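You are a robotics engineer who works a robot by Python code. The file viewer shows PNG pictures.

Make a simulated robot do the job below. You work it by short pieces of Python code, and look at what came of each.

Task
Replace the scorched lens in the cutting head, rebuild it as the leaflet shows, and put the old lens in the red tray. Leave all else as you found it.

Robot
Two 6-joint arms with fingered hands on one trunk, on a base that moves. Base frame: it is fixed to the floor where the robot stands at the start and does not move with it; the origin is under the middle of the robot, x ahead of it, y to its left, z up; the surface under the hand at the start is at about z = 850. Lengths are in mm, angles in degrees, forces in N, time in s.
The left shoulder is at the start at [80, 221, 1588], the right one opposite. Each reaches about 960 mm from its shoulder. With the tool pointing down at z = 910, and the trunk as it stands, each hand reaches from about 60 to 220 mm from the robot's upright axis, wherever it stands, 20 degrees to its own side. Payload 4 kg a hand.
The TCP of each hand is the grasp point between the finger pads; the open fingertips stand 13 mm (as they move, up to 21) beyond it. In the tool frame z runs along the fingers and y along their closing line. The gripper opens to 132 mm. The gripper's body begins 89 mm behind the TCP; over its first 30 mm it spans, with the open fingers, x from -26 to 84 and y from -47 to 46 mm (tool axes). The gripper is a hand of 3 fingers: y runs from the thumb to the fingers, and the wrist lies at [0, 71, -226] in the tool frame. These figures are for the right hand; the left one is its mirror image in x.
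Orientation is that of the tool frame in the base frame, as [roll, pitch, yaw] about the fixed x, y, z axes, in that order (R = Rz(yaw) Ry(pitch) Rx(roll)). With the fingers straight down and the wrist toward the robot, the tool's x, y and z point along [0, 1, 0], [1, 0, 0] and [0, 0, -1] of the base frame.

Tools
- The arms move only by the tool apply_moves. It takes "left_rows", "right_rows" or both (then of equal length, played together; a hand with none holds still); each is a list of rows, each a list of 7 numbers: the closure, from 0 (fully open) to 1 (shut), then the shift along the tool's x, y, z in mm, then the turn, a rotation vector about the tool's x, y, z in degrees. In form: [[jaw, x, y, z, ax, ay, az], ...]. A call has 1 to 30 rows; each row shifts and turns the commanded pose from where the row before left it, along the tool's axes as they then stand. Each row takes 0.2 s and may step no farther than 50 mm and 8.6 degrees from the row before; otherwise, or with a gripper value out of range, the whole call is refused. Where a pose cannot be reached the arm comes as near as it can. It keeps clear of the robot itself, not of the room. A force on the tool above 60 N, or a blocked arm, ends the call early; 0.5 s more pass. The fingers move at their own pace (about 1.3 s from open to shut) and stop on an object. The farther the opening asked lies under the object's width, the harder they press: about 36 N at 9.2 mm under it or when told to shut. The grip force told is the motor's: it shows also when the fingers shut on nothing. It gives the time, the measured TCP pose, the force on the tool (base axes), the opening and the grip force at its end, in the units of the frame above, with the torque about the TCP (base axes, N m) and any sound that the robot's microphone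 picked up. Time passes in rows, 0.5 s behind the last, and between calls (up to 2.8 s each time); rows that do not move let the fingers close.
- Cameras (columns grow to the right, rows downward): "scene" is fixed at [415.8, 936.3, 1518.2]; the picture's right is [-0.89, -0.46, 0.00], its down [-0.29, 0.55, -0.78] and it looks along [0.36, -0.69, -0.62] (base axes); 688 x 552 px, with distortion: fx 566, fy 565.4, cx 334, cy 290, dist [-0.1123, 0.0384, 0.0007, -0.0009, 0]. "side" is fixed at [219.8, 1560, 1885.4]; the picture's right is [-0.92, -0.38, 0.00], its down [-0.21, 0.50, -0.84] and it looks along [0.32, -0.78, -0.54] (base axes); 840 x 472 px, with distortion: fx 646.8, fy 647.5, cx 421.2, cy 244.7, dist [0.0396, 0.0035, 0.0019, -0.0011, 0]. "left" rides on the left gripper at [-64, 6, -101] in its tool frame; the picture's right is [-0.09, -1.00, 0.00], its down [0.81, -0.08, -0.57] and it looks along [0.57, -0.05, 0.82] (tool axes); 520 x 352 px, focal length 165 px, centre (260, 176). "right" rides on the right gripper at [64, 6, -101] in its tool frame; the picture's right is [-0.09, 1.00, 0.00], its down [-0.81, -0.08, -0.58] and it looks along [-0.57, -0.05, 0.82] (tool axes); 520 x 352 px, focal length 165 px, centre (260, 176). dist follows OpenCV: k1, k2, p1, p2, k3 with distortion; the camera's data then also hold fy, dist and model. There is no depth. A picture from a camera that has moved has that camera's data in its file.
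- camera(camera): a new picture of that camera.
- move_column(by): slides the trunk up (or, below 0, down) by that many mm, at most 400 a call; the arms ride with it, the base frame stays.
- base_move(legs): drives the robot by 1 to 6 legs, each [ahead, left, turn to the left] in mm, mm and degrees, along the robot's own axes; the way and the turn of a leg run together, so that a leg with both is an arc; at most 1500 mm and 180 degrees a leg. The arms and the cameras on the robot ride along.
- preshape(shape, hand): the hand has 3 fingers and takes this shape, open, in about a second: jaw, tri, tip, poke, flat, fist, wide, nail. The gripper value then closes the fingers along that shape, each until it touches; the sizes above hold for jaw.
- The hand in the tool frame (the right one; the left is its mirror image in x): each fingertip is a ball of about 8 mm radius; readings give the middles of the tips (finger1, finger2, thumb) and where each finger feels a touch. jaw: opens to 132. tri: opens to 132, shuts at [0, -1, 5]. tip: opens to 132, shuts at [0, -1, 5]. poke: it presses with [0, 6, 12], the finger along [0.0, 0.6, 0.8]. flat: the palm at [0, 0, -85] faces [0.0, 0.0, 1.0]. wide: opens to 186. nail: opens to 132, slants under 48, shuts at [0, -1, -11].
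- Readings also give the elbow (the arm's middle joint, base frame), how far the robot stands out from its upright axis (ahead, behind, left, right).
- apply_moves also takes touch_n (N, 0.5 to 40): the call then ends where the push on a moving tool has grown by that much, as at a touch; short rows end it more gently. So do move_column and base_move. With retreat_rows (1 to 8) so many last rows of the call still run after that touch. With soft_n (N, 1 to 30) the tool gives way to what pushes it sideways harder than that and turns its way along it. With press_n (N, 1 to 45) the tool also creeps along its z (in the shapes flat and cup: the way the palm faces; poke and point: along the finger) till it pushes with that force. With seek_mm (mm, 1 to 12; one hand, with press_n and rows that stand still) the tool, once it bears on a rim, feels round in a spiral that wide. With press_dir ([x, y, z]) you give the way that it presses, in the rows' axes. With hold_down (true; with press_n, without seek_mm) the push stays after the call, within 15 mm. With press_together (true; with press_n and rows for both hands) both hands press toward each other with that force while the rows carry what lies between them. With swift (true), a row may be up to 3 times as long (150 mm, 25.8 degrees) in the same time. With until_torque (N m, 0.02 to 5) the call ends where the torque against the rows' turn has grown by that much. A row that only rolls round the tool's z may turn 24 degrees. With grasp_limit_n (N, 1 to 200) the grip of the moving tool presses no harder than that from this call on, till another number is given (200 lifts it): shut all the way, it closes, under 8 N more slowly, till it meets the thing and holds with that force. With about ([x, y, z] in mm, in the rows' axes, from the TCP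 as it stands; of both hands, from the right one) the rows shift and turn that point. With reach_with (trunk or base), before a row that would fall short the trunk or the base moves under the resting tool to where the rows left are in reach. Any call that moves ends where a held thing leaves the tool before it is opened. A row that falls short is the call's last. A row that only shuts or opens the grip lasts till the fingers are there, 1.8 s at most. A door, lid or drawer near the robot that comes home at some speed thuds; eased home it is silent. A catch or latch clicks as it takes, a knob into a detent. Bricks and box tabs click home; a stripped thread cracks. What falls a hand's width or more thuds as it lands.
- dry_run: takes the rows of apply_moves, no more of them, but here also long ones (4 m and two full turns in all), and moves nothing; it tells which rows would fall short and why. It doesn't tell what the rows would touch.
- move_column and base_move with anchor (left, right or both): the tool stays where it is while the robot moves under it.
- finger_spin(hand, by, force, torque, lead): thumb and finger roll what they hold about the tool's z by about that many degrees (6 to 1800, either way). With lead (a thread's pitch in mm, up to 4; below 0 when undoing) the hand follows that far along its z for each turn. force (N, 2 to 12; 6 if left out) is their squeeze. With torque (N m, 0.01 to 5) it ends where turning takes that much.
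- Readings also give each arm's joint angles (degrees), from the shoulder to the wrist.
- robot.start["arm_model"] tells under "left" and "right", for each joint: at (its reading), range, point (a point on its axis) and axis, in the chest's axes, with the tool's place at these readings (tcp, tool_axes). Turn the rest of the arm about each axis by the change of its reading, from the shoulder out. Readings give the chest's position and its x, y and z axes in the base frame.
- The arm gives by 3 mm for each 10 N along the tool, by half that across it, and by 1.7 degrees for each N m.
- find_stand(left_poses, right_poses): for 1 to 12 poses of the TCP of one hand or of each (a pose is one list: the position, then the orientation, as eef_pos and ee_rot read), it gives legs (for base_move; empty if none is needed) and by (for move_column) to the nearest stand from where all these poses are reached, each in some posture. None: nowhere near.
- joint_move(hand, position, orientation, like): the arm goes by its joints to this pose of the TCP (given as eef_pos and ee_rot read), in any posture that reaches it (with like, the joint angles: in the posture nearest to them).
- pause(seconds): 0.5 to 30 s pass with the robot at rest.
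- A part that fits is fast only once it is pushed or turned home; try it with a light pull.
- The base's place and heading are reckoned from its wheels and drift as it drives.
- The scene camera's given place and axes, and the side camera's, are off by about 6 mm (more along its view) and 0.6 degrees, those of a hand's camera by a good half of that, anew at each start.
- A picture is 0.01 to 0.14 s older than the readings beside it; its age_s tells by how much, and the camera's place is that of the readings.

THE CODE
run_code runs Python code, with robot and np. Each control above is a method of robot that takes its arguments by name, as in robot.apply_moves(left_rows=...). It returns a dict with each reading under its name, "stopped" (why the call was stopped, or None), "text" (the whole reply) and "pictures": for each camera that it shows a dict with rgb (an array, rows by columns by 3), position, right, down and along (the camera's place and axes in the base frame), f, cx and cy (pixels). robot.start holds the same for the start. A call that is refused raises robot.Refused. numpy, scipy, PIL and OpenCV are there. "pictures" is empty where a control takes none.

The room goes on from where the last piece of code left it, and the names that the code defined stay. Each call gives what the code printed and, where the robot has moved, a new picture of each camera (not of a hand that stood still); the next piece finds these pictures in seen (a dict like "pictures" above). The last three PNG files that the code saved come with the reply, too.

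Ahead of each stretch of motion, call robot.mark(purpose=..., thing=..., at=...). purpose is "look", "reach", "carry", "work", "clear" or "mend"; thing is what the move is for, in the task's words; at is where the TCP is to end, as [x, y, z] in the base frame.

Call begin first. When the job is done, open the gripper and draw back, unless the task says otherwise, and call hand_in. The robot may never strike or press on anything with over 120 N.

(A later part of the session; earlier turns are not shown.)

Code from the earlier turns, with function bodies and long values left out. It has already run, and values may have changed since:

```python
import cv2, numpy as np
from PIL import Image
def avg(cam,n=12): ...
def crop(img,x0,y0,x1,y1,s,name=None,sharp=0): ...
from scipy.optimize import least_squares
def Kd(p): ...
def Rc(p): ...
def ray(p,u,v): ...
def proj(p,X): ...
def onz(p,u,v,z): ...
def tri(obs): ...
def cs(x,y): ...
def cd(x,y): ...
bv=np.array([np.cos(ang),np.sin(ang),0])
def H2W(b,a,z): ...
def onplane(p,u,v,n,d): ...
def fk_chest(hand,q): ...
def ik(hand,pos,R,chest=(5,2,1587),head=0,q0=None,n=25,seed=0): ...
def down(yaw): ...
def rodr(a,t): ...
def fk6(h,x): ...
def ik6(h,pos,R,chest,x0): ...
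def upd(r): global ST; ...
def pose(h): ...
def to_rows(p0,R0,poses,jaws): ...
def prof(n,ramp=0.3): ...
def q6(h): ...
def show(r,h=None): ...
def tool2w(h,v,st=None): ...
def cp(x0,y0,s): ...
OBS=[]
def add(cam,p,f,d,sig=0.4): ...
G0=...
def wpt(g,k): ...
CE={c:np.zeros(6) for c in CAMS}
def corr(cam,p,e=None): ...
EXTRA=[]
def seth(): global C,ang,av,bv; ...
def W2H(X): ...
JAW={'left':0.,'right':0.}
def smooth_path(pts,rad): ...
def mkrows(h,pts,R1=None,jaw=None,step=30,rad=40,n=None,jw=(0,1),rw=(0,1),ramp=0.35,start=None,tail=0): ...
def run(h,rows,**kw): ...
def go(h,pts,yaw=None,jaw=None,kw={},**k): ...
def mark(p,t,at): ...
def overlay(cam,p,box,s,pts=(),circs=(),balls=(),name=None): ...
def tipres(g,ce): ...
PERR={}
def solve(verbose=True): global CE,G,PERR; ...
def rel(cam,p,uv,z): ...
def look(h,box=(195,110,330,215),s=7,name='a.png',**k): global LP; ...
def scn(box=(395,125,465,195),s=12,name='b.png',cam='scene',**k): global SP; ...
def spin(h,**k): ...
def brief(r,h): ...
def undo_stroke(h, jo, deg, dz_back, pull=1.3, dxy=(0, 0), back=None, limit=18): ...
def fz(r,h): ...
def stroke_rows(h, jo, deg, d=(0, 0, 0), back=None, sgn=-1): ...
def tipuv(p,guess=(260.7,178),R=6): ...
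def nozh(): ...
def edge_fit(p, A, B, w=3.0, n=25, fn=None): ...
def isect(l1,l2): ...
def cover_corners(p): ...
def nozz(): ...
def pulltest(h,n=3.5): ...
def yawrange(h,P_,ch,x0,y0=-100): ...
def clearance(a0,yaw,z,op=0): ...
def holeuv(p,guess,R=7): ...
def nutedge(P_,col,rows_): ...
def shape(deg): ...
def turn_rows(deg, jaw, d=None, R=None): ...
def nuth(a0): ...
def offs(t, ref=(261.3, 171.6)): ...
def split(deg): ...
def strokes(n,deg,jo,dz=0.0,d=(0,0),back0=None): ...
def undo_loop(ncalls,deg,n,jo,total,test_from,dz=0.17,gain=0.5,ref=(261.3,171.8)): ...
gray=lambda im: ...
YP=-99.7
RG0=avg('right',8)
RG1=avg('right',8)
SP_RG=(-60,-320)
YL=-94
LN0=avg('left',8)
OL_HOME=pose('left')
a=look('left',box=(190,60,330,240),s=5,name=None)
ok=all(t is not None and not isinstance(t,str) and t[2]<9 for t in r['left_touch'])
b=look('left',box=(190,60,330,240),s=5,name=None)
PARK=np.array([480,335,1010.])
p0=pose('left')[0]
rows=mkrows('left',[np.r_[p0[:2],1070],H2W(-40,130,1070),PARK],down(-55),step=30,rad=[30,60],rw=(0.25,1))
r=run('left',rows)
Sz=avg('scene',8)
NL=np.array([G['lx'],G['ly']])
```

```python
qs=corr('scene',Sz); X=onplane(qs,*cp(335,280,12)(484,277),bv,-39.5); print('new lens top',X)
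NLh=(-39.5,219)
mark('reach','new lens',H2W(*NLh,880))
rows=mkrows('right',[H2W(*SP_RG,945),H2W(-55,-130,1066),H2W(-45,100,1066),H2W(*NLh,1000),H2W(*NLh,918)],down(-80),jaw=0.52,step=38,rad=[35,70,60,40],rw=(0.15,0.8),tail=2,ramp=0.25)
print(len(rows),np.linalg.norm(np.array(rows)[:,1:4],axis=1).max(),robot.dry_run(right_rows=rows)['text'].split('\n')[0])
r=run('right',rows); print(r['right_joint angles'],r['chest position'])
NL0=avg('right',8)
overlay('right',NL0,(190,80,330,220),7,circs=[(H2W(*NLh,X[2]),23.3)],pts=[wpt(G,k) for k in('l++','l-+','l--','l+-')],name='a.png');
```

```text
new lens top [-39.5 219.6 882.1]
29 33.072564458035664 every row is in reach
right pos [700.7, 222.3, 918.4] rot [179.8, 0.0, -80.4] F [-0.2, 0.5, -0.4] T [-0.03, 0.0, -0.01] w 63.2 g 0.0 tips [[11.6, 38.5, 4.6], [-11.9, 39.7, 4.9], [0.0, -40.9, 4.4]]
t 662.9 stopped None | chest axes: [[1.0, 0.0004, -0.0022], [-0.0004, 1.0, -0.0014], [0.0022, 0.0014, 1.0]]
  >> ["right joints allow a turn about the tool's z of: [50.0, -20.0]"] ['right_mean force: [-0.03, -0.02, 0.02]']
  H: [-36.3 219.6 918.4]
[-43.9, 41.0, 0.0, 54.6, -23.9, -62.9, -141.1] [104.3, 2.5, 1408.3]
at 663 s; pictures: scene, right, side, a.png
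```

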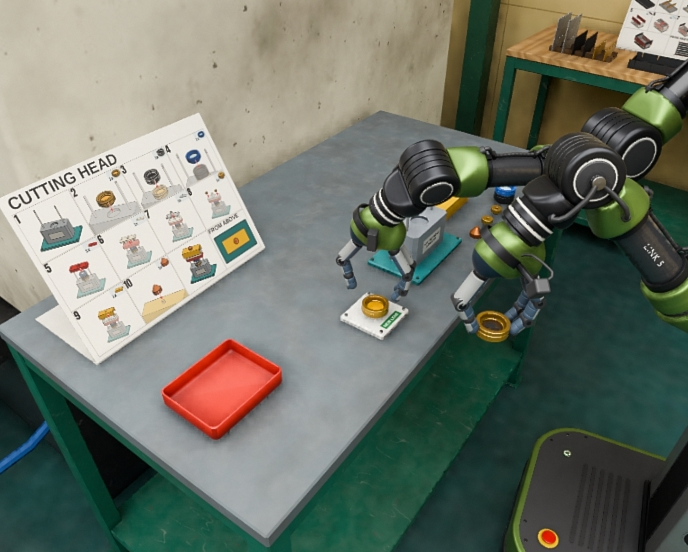

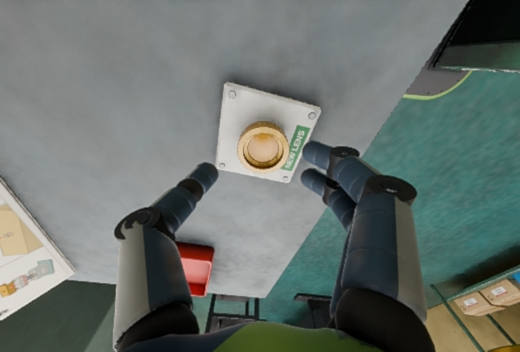

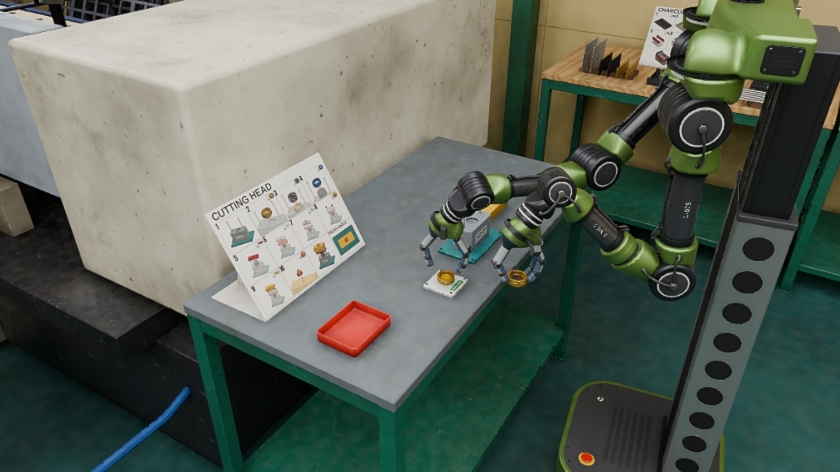

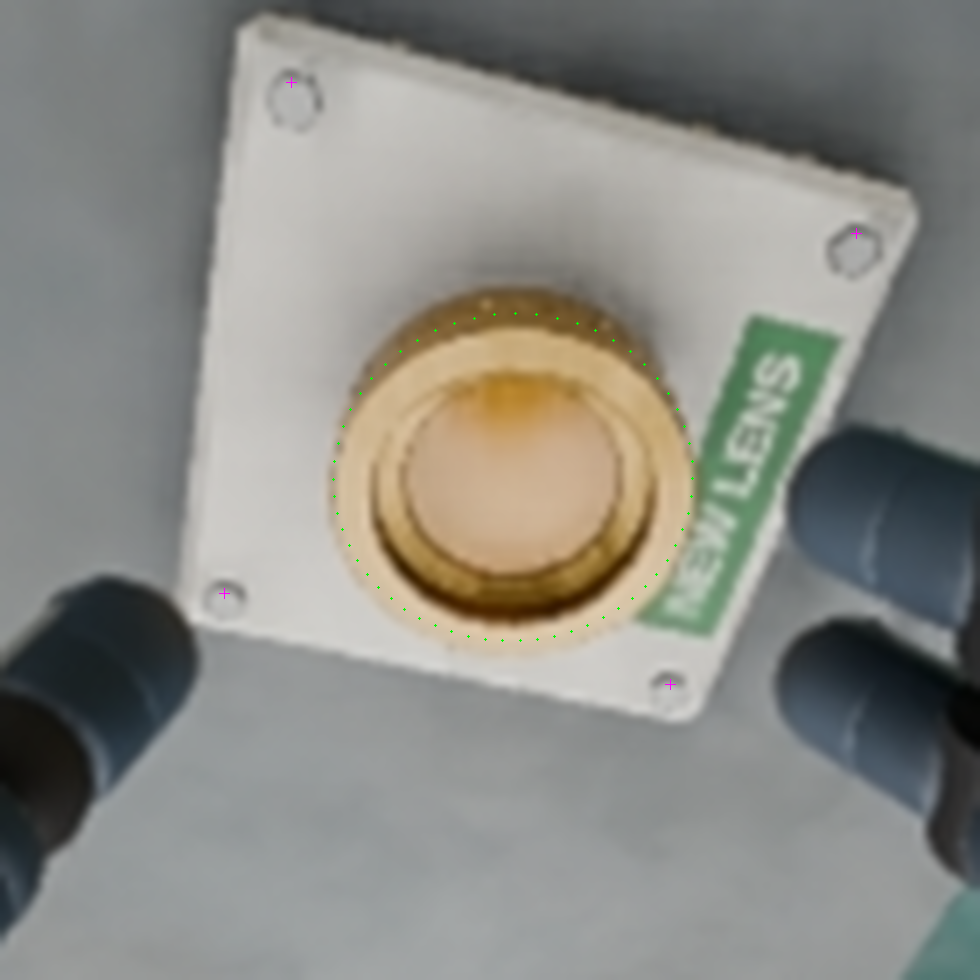

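```python
q=corr('right',NL0); f=cp(190,80,7)
NLw=H2W(*NLh,882)+onz(q,*f(514,492),882)-onz(q,*f(513,477),882); print(NLw)
r=go('right',[NLw+[0,0,15],NLw],-80,jaw=0.56,step=12,rad=10,tail=1)
r=robot.apply_moves(right_rows=[[1,0,0,0,0,0,0]]*3,grasp_limit_n=16); JAW['right']=1; brief(r,'right')
NL_G=pose('right'); NL1=avg('right',8)
overlay('right',NL1,(200,110,330,230),8,circs=[(np.r_[NL_G[0][:2],882],23.3)],name='a.png'); scn(box=(335,265,415,345),s=11,circs=[(np.r_[NLw[:2],z],23.3) for z in (866,882)]);
```

```text
[697.1 224.3 882. ]
right pos [694.7, 224.4, 881.7] rot [-179.8, 0.0, -79.9] F [-0.2, 0.9, 0.0] T [0.04, -0.01, -0.01] w 58.5 g 0.1 tips [[11.4, 36.5, 4.9], [-12.1, 36.8, 5.6], [0.9, -37.4, 4.3]]
t 664.5 stopped None | chest axes: [[1.0, 0.0004, -0.0021], [-0.0004, 1.0, -0.0014], [0.0021, 0.0014, 1.0]]
  >> ["right joints allow a turn about the tool's z of: [40.0, -20.0]"] []
  H: [-42.5 220.7 881.7]
 pos [694.9, 224.3, 881.7] yaw -79.9 F [-0.2, -0.08, -0.05] Tz -0.02 w 40.8 g 15.9 touch [[9.0, 21.4, 4.7], [-7.5, 19.6, 5.4], [0.1, -25.2, 3.3]] t 666.3 None
at 666 s; pictures: scene, right, side, a.png, b.png
```

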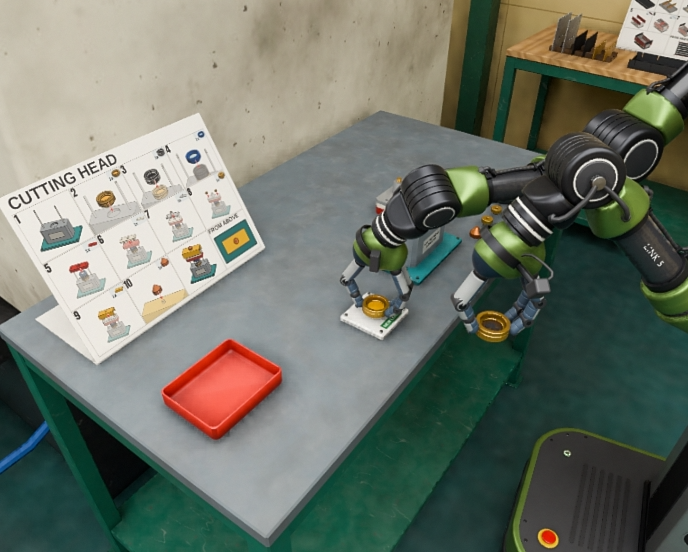

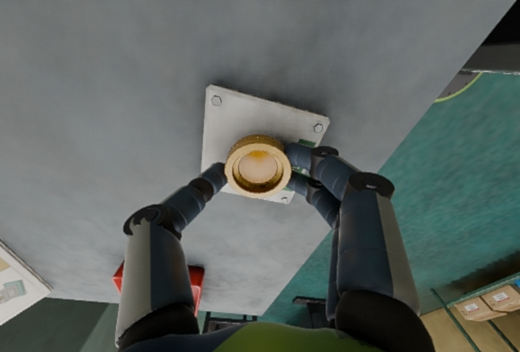

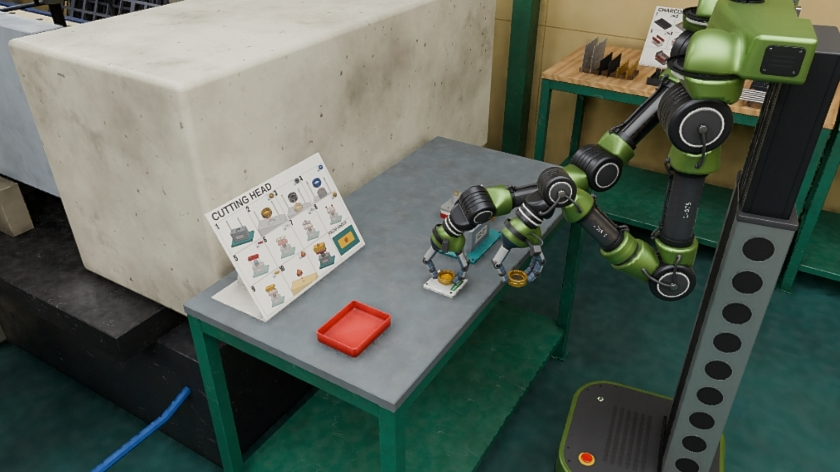

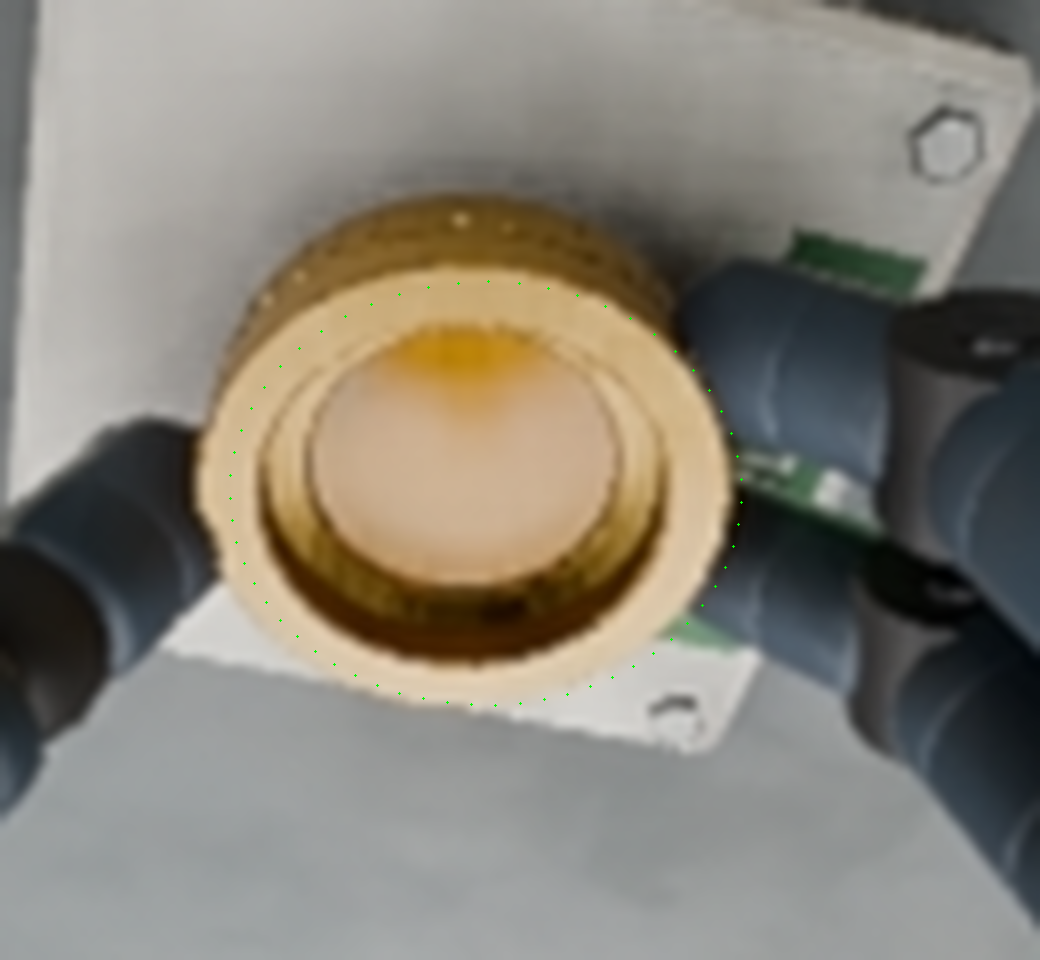

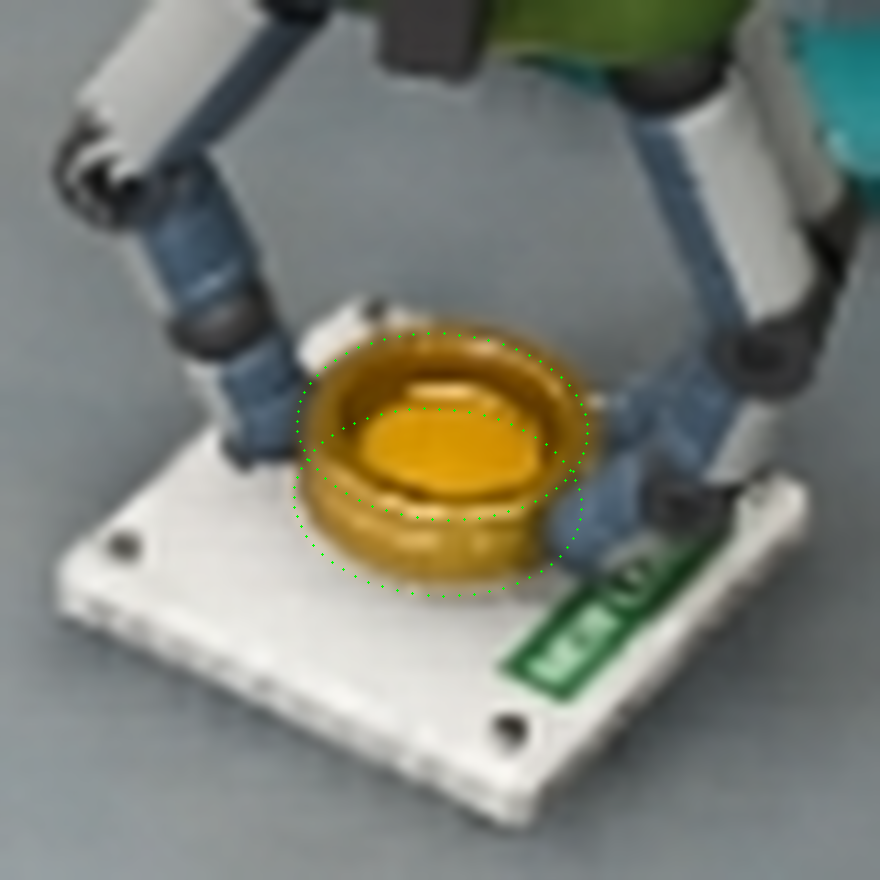

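```python
def circfit(q,X0,r,w=4,fixz=False,fitr=False,skip=None,it=2):
    im=cv2.GaussianBlur(q['rgb'].astype(np.float32),(0,0),.5); X=np.array(X0,float); t=np.radians(np.arange(0,360,6))
    for k in range(it):
        P_=proj(q,X+r*np.c_[np.cos(t),np.sin(t),0*t]); c=P_.mean(0); E=[]
        for i in range(len(t)):
            d=P_[(i+1)%len(t)]-P_[i-1]; n=np.array([d[1],-d[0]]); n/=np.linalg.norm(n); ww=w if k==0 else 1.8
            ss=np.arange(-ww,ww+.01,.1); xy=(P_[i]+ss[:,None]*n).astype(np.float32)
            v=cv2.remap(im,xy[None,:,0],xy[None,:,1],cv2.INTER_CUBIC)[0]; g=np.linalg.norm(np.gradient(cv2.GaussianBlur(v[:,None,:],(1,0),sigmaX=0,sigmaY=2)[:,0],axis=0),axis=1); j=g.argmax()
            if 0<j<len(ss)-1 and g[j]>0.8: E.append(xy[j])
        E=np.array(E,float); rays=np.array([ray(q,*e)[1] for e in E]); o=np.array(q['position'])
        def f(x):
            z=X0[2] if fixz else x[2]; rr=x[2] if fitr else r
            Q=o+rays*((z-o[2])/rays[:,2:3]); return np.linalg.norm(Q[:,:2]-x[:2],axis=1)-rr
        s=least_squares(f,np.r_[X[:2],r if fitr else X[2]],loss='cauchy',f_scale=.25)
        X=np.r_[s.x[:2],X0[2] if fixz else s.x[2]]
        if fitr: r=s.x[2]
    return X,r,float(np.median(np.abs(s.fun))),len(E)
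print('old lens, left cam',circfit(corr('left',LN0),H2W(-.3,-.3,948.5),23.6,fixz=True,fitr=True))
for nm,p,X0 in (('blue RG0',RG0,H2W(0,0,981)),('blue RG1',RG1,H2W(0,-1,981))):
    o_=circfit(corr('right',p),X0,23.6,fixz=True,fitr=True); print(nm,W2H(o_[0]),o_[1:])
print('new0',circfit(corr('right',NL0),NLw,23.6),'new1',circfit(corr('right',NL1),NLw,23.6,w=6),NL_G[0])
mark('carry','new lens: seat it in the head',H2W(0,0,947))
p0=NL_G[0]
rows=mkrows('right',[np.r_[p0[:2],935],H2W(-15,130,1068),H2W(1.6,0,1068),H2W(1.6,-0.3,958)],down(YP),step=26,rad=[30,50,28],rw=(0.1,0.7),tail=2)
print(len(rows),robot.dry_run(right_rows=rows)['text'].split('\n')[0])
r=run('right',rows)
NL2=avg('right',8); crop(NL2['rgb'],180,10,340,220,5,'a.png'); scn(box=(395,170,450,240),s=14);
```

```text
old lens, left cam (array([699.8,  -0.9, 948.5]), np.float64(23.448304419241477), 0.2108661355570689, 60)
blue RG0 [  0.7   0.9 981. ] (np.float64(23.771932948551886), 0.16334261048503151, 60)
blue RG1 [  0.   -1.2 981. ] (np.float64(23.48568802585345), 0.1603690148717849, 60)
new0 (array([697.7, 223.9, 883.3]), 23.6, 0.1962897162046815, 60) new1 (array([697. , 222.7, 883.7]), 23.6, 0.16311757237895463, 60) [694.9 224.3 881.7]
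26 every row is in reach
right pos [703.1, -1.3, 960.6] rot [-179.9, -0.2, -99.5] F [-0.8, 0.7, -2.5] T [0.02, 0.03, 0.02] w 40.7 g 15.9 tips [[11.4, 24.6, 5.2], [-11.9, 25.1, 4.6], [0.2, -30.8, 2.9]]
t 671.6 stopped None | chest axes: [[1.0, 0.0004, -0.0022], [-0.0004, 1.0, -0.0008], [0.0022, 0.0008, 1.0]]
  >> ["right joints allow a turn about the tool's z of: [70.0, -20.0]"] ['right_mean force: [0.24, -0.02, -1.1]', 'right_touch: [[9.1, 19.6, 5.0], [-8.6, 19.5, 4.5], [0.5, -24.8, 3.5]]']
  H: [  2.5  -0.6 960.6]
at 672 s; pictures: scene, right, side, a.png, b.png
```

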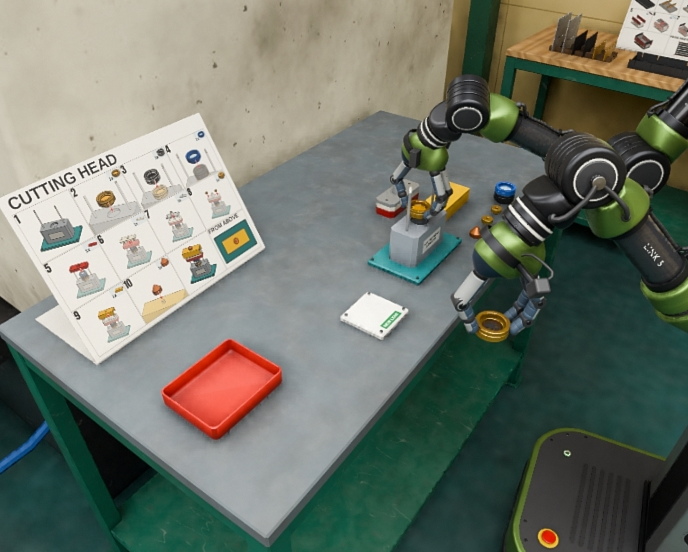

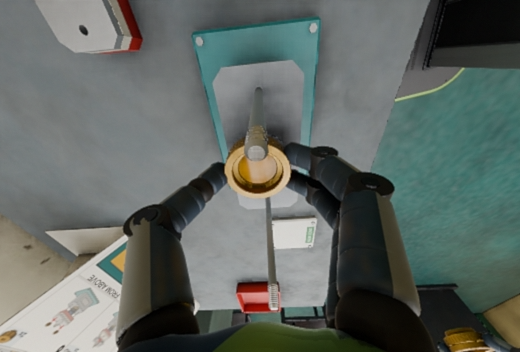

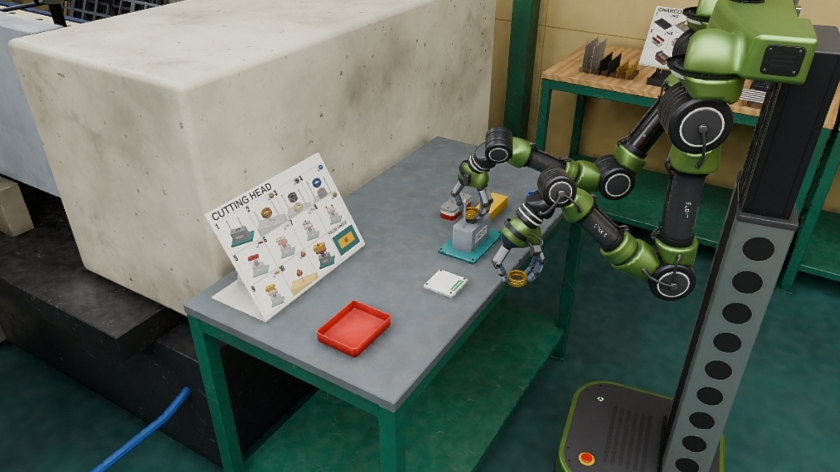

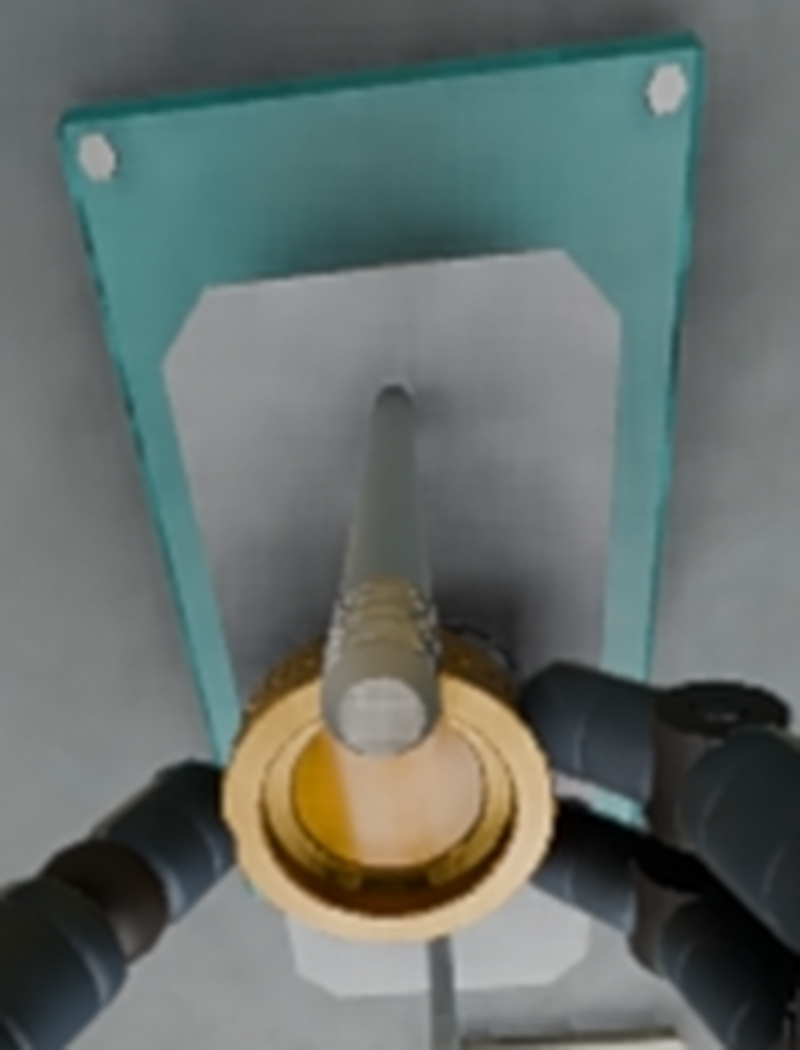

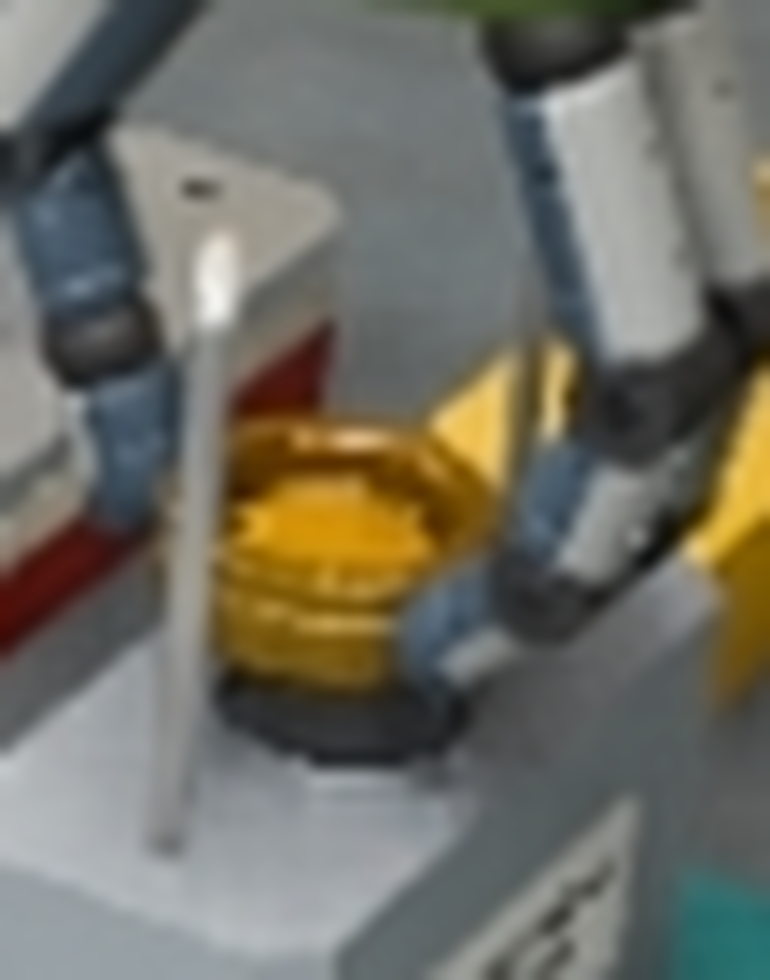

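```python
_w0=wpt
def wpt(g,k):
    if k[0] in 'km':
        sg=lambda c:1 if c=='+' else -1
        b,a=(g['kb'],g['ka1']) if k[0]=='k' else (g['kb1'],g['ka'])
        t=np.radians(g['ang']); b*=sg(k[1]); a*=sg(k[2])
        return np.array([g['cx']+b*np.cos(t)-a*np.sin(t),g['cy']+b*np.sin(t)+a*np.cos(t),g['rz']])
    return _w0(g,k)
G0.update(kb=32,ka1=58,kb1=25,ka=66,rtz=1027)
def blob(p,guess,R=5):
    im=p['rgb'].astype(float)[...,0]; x,y=int(round(guess[0])),int(round(guess[1]))
    for _ in range(2):
        w=im[y-R:y+R+1,x-R:x+R+1]; bg=np.median(np.r_[w[0],w[-1],w[:,0],w[:,-1]]); w=np.clip((w-bg)/(w.max()-bg)-.3,0,.4); yy,xx=np.mgrid[y-R:y+R+1,x-R:x+R+1]
        c=np.array([(w*xx).sum(),(w*yy).sum()])/w.sum(); x,y=int(round(c[0])),int(round(c[1]))
    return c
def addscrews(cam,p,ks,R=6):
    for k in ks:
        c=blob(p,proj(corr(cam,p),wpt(G,k))[0],R); OBS.append((cam,p,k,c[0],c[1],.25))
add('right',RG0,cp(180,50,6),{'k+-':(224,178),'m+-':(263,104),'m--':(594,66),'k--':(648,128),'k++':(355,800),'m++':(397,827),'m-+':(610,809),'k-+':(647,777),'rodt-':(402,383),'s-+':(689,709)},.35); addscrews('right',RG0,['s+-','s--'])
add('right',RG1,cp(190,60,5),{'k+-':(99,104),'m+-':(142,28),'k--':(553,57),'rodt-':(302,427)},.35); addscrews('right',RG1,['s+-','s--'])
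add('left',LN0,cp(180,50,6),{'m-+':(398,7),'k-+':(324,71),'m++':(752,97),'k++':(788,179),'k--':(260,786),'m--':(297,828),'m+-':(527,862),'k+-':(576,836),'rodt+':(630,381),'s--':(222,707),'s+-':(603,768)},.35); addscrews('left',LN0,['s++','s-+'])
add('right',NL2,cp(180,10,5),{'k+-':(163,367),'m+-':(206,288),'m--':(563,249),'k--':(621,314),'k++':(298,975),'m++':(337,996),'m-+':(555,986),'k-+':(590,957),'rodt-':(382,714)},.35); addscrews('right',NL2,['s+-','s--'])
EXTRA.append(lambda g,ce:(g['cz']-1047.)/.5)
Gold=dict(G); CEold=dict(CE)
solve()
q=corr('right',NL2,CE['right']+PERR[id(NL2)])
p,R=pose('right'); X0=p+R@np.array([1.,-2.3,-2.0])
X,_,res,n=circfit(q,X0,23.55); print(X,res,n,'seat',G['cx'],G['cy'],'corr',np.array([G['cx'],G['cy']])-X[:2])
```

```text
res right rod- [0.1 0.9]
  res scene c-+ [ 0.4 -0.8]
  res right m-+ [-0.9 -0.2]
cx 700.6(0.7), cy -0.4(0.9), ang -9.6(0.2), sb 52.4(0.2), sa 87.3(0.4), sz 862.8(0.9), cb 28.8(0.2), ca 66.2(0.3), cz 1046.9(0.5), cbz 1013.1(0.9), cang -0.2(0.1), nz 1068.7(0.6), ra 49.5(0.4), rz 932.2(0.8), lx 697.7(1.0), ly 222.4(1.2), lang -9.3(0.4), lb 37.2(0.3), la 37.4(0.4), lz 862.4(1.0), tipdz 0.6(1.0), kb 31.0(0.2), ka1 57.9(0.3), kb1 23.2(0.2), ka 65.9(0.3), rtz 1025.6(1.1)
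right [-1.53, -2.31, -1.45, 0.12, -0.24, -0.1]
left [0.15, -0.23, 4.38, -0.01, -0.23, 0.31]
scene [-3.7, -1.79, -7.68, 0.03, -0.54, -0.44]
side [-0.19, -1.65, -6.04, -0.08, -0.29, -0.07]
pic [0.68, -0.09, -0.35, -0.06, -0.14, -0.03]
pic [0.08, 0.8, 0.25, 0.1, -0.04, 0.01]
pic [-0.22, 0.02, 0.23, -0.04, 0.01, -0.02]
pic [0.39, -0.53, -0.73, 0.06, -0.01, 0.02]
pic [-1.27, 0.07, 0.83, 0.03, 0.04, -0.06]
pic [0.43, -0.55, 0.25, -0.03, -0.06, 0.03]
pic [0.13, 0.86, 0.09, 0.02, 0.03, -0.0]
pic [0.24, -0.04, -0.08, 0.04, -0.04, 0.06]
pic [-0.76, -0.11, -0.64, -0.08, 0.1, -0.01]
[705.7  -2.3 962.3] 0.17557895339431262 58 seat 700.6157633476358 -0.3593127829060974 corr [-5.1  2. ]
at 672 s; pictures: none, as the robot has not moved
```

```python
seth(); YP=G['ang']-90
def locate(p,edges=(('m+-','m--',.1,.9),('k+-','k++',.03,.3),('k--','k-+',.03,.3)),screws=('s+-','s--'),cam='right',verbose=False):
    e=np.zeros(6); im=cv2.GaussianBlur(p['rgb'].astype(np.float32),(0,0),.4)
    for it in range(2):
        q=corr(cam,p,CE[cam]+e); S=[(wpt(G,k),blob(p,proj(q,wpt(G,k))[0],6)) for k in screws]; E=[]
        for a_,b_,t0,t1 in edges:
            A,B=wpt(G,a_),wpt(G,b_); uv=proj(q,[A,B]); d=uv[1]-uv[0]; d/=np.linalg.norm(d); n=np.array([-d[1],d[0]])
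            for t in np.linspace(t0,t1,10):
                X=A+(B-A)*t; c=proj(q,X)[0]; ww=3.5 if it==0 else 1.6; ss=np.arange(-ww,ww+.01,.1); xy=(c+ss[:,None]*n).astype(np.float32)
                v=cv2.remap(im,xy[None,:,0],xy[None,:,1],cv2.INTER_CUBIC)[0][:,0]; g=np.abs(np.gradient(v)); g=np.maximum(0,g-.5*g.max())
                if g.sum()>0: E.append((X,n,c+n*(g*ss).sum()/g.sum()))
        def f(x):
            q=corr(cam,p,CE[cam]+x); r=[]
            if S: r+=list((proj(q,[s[0] for s in S])-[s[1] for s in S]).ravel()/.2)
            if E: r+=list(((proj(q,[s[0] for s in E])-[s[2] for s in E])*[s[1] for s in E]).sum(1)/.5)
            return np.r_[r,x[:3]/1.2,x[3:]/.12]
        s=least_squares(f,e,loss='soft_l1'); e=s.x
    if verbose: print('locate',np.round(e,2).tolist(),'rms',np.sqrt(np.mean(s.fun**2)).round(2))
    return corr(cam,p,CE[cam]+e)
def ring_err(top,r=23.55,xy=(1.,-2.3)):
    global LP
    LP=avg('right',6); q=locate(LP,verbose=True); p,R=pose('right')
    X,_,res,n=circfit(q,p+R@np.array([xy[0],xy[1],top]),r); print('ring',W2H(X),res,n,'in hand',R.T@(X-p-(q['position']-corr('right',LP)['position'])))
    return H2W(0,0,0)[:2]-X[:2],X[2]
print(ring_err(-2))
p,R=pose('right')
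r=go('right',[p+[-5.1,2.0,-5.5]],YP,n=3,tail=2)
print(ring_err(-2)); crop(LP['rgb'],180,10,340,220,5,'a.png'); scn(box=(395,170,450,240),s=14);
```

```text
locate [-0.57, 0.1, -0.51, -0.14, 0.08, 0.06] rms 0.53
ring [  5.2  -0.9 962.3] 0.19275623097883354 58 in hand [ 0.2 -2.  -1.3]
(array([-4.9,  1.8]), np.float64(962.3397611228819))
right pos [697.9, 0.6, 954.1] rot [179.8, 0.0, -99.5] F [0.1, 0.4, -0.7] T [-0.02, 0.0, -0.02] w 40.7 g 15.9 tips [[11.4, 24.6, 5.2], [-11.9, 25.1, 4.6], [0.2, -30.8, 2.9]]
t 672.7 stopped None | chest axes: [[1.0, 0.0004, -0.0022], [-0.0004, 1.0, -0.0008], [0.0022, 0.0008, 1.0]]
  >> ["right joints allow a turn about the tool's z of: [70.0, -20.0]"] ['right_mean force: [-0.36, 0.08, -1.2]', 'right_touch: [[9.2, 20.1, 5.2], [-8.3, 19.7, 5.5], [0.4, -24.4, 3.0]]']
  H: [ -2.8   0.5 954.1]
locate [1.04, 0.5, -0.66, -0.16, 0.1, 0.02] rms 0.66
ring [  0.3  -0.7 956.5] 0.21501978892564644 56 in hand [ 1.3 -4.1 -1.6]
(array([-0.2,  0.7]), np.float64(956.4956850583969))
at 673 s; pictures: scene, right, side, a.png, b.png
```

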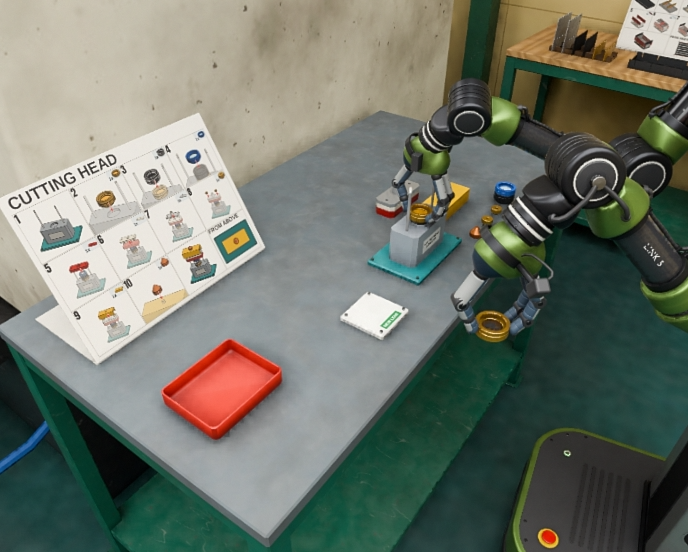

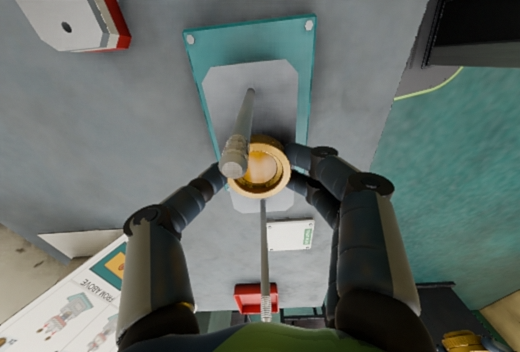

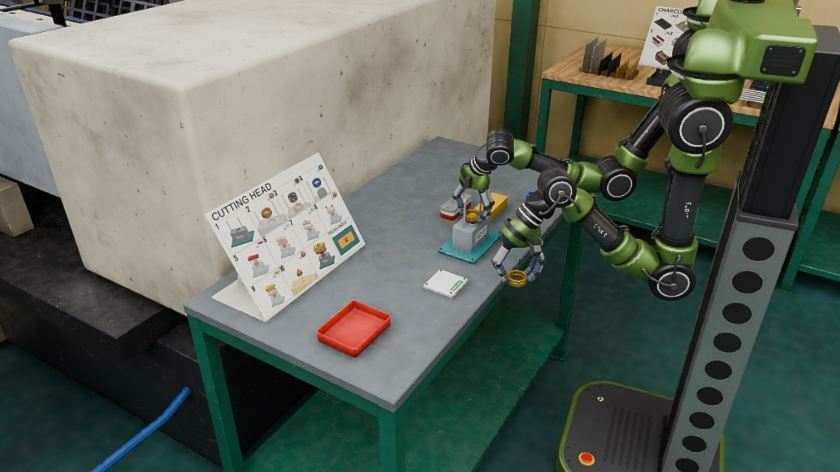

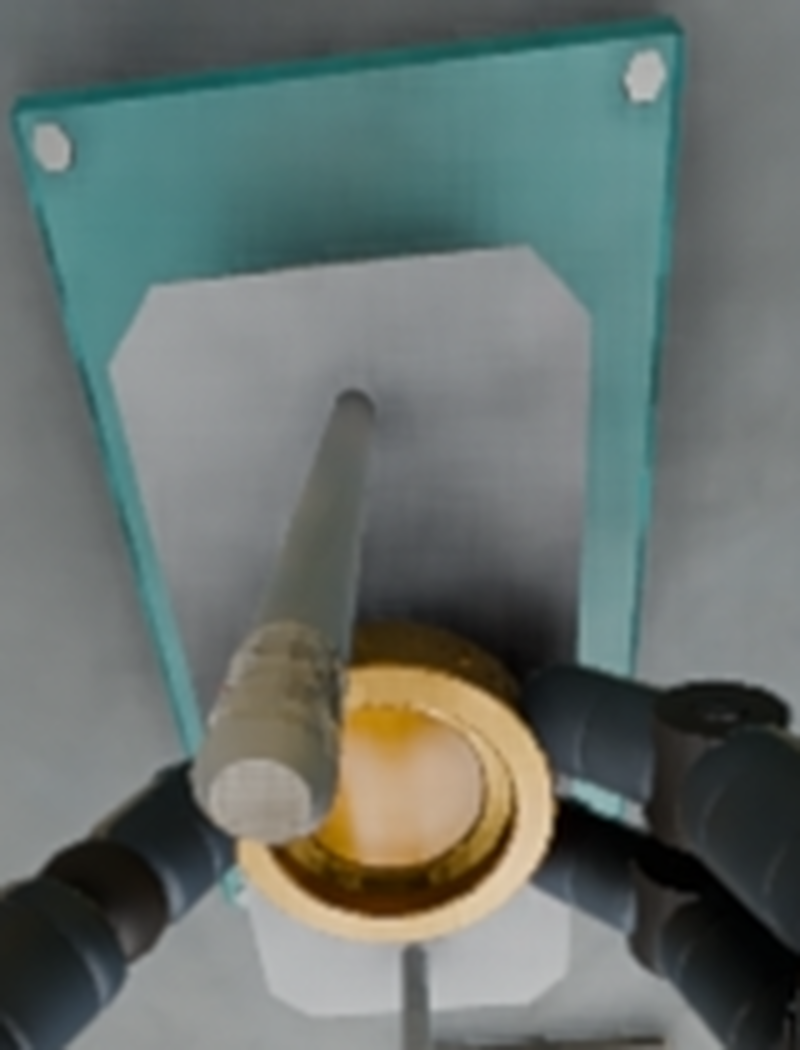

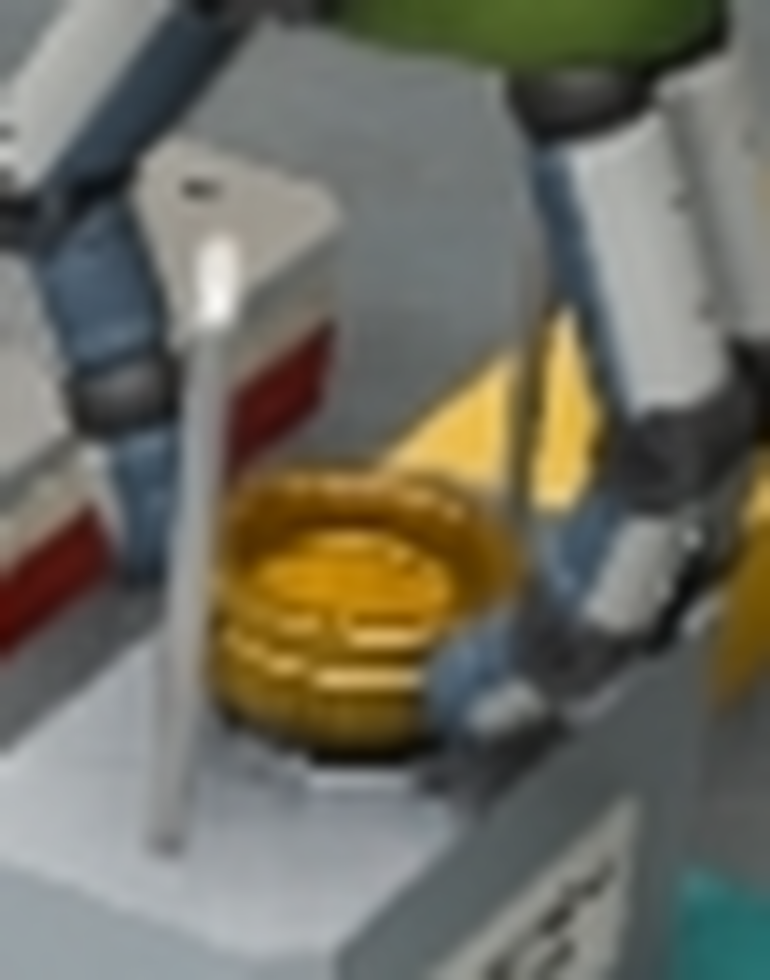

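```python
print(pose('right'),JAW)
```

```text
(array([697.9,   0.6, 954.1]), array([[-0.2, -1. , -0. ],
       [-1. ,  0.2,  0. ],
       [ 0. ,  0. , -1. ]])) {'left': 1.0, 'right': 1.0}
at 673 s; pictures: none, as the robot has not moved
```

```python
look('right',box=(130,60,390,300),s=4)
scn()
```

```text
at 673 s; pictures: a.png, b.png
```

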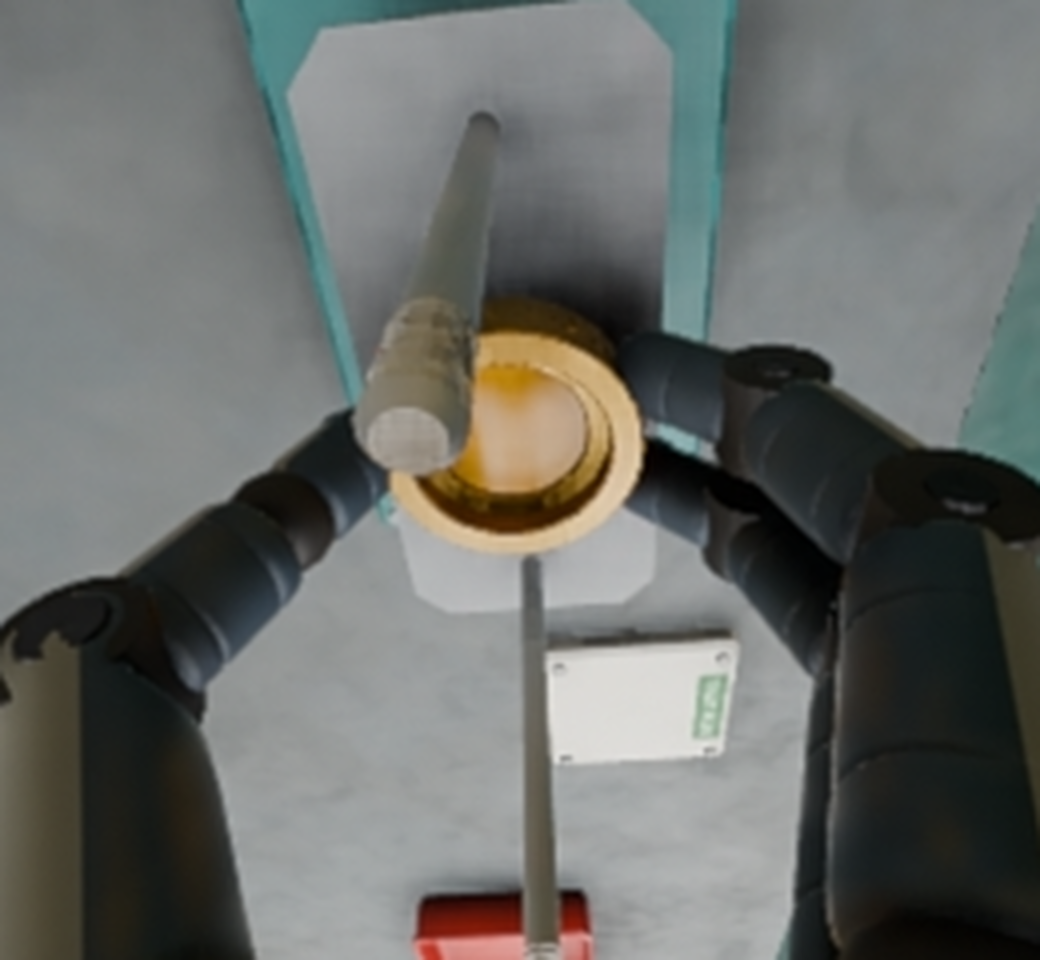

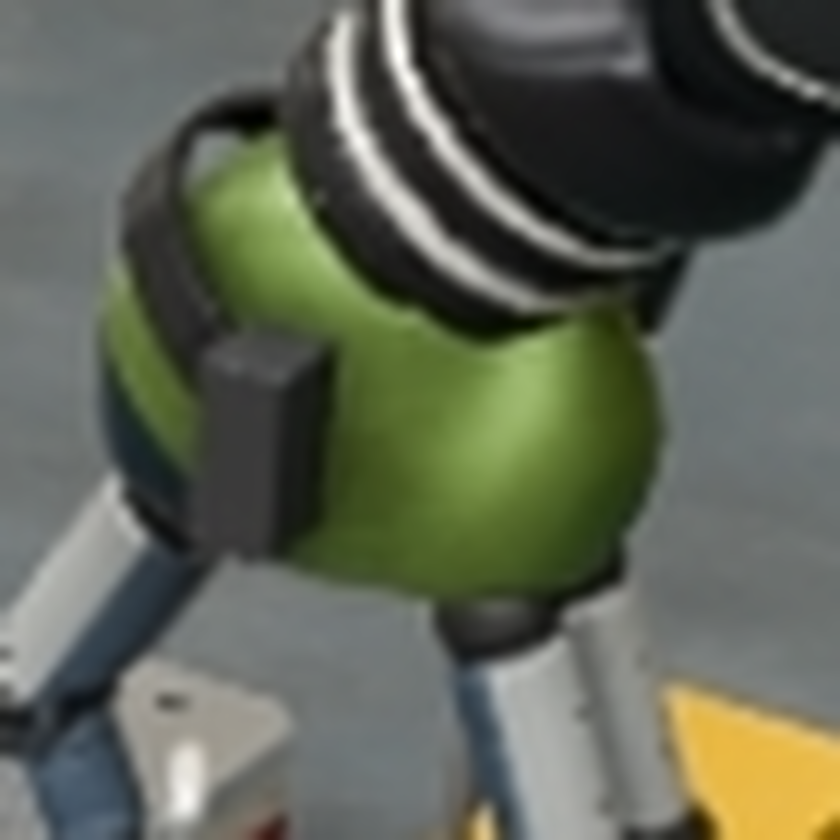

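```python
scn(box=(370,140,490,260),s=7)
```

```text
at 673 s; pictures: b.png
```

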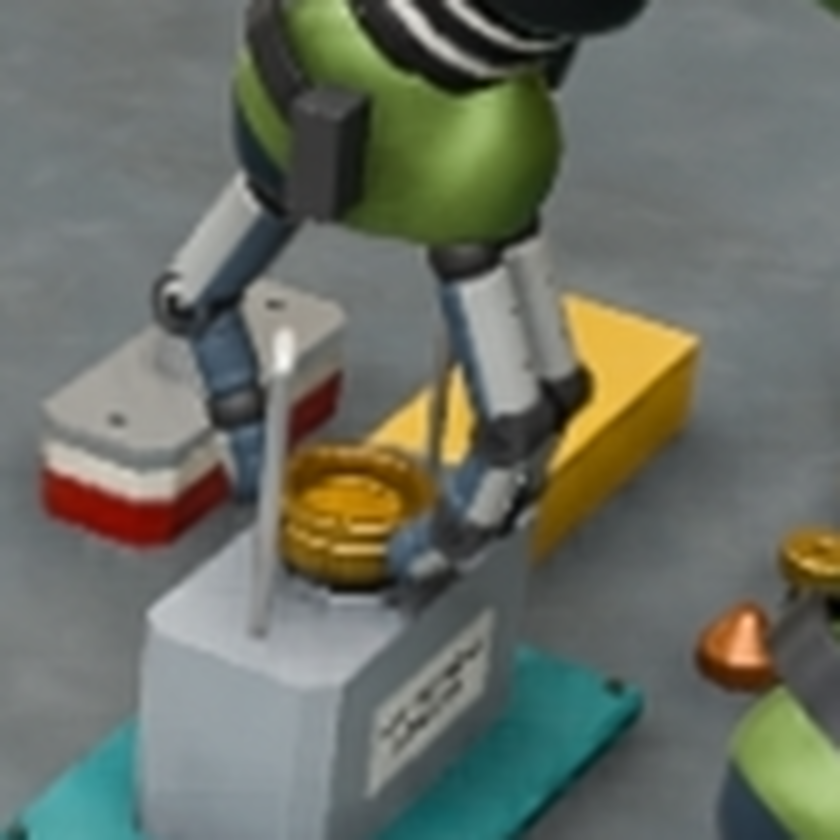

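```python
p,R=pose('right')
mark('carry','new lens',[697.7,1.2,946.5])
d=R.T@np.array([-0.2,0.6,0])
rows=[[1,d[0],d[1],1.0,0,0,0]]+[[1,0,0,1.5,0,0,0]]*4+[[1,0,0,1.0,0,0,0]]*4
r=run('right',rows,touch_n=5)
print(ring_err(-2))
look('right',box=(160,80,360,260),s=5)
scn(box=(380,180,460,250),s=10)
```

```text
right pos [697.8, 1.2, 945.5] rot [179.7, 0.0, -99.5] F [0.8, -0.2, 0.0] T [0.0, 0.02, 0.03] w 40.9 g 16.0 tips [[11.4, 24.6, 5.2], [-11.4, 23.7, 5.2], [0.2, -30.8, 2.9]]
t 675.2 stopped stopped in row 9 (right hand): the force on the tool changed by as much as was asked; the commanded pose now lies on the row's line, as far along as the tool got | stopped in row 9 (right hand): the force on the tool changed by as much as was asked; the commanded pose now lies on the row's line, as far along as the tool got
  >> ["right joints allow a turn about the tool's z of: [70.0, -20.0]", "stopped in row 9 (right hand): the force on the tool changed by as much as was asked; the commanded pose now lies on the row's line, as far along as the tool got"] ['right_touch: [[8.9, 19.9, 5.4], [-9.7, 20.6, 5.5], [0.3, -24.8, 2.5]]']
  H: [ -3.    1.1 945.5]
locate [0.52, -0.32, 1.17, -0.1, 0.07, 0.07] rms 0.66
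ring [ -0.4   0.1 948.3] 0.20772012965134934 50 in hand [ 1.5 -3.1 -4. ]
(array([ 0.3, -0.1]), np.float64(948.3197654654263))
at 675 s; pictures: scene, right, side, a.png, b.png
```

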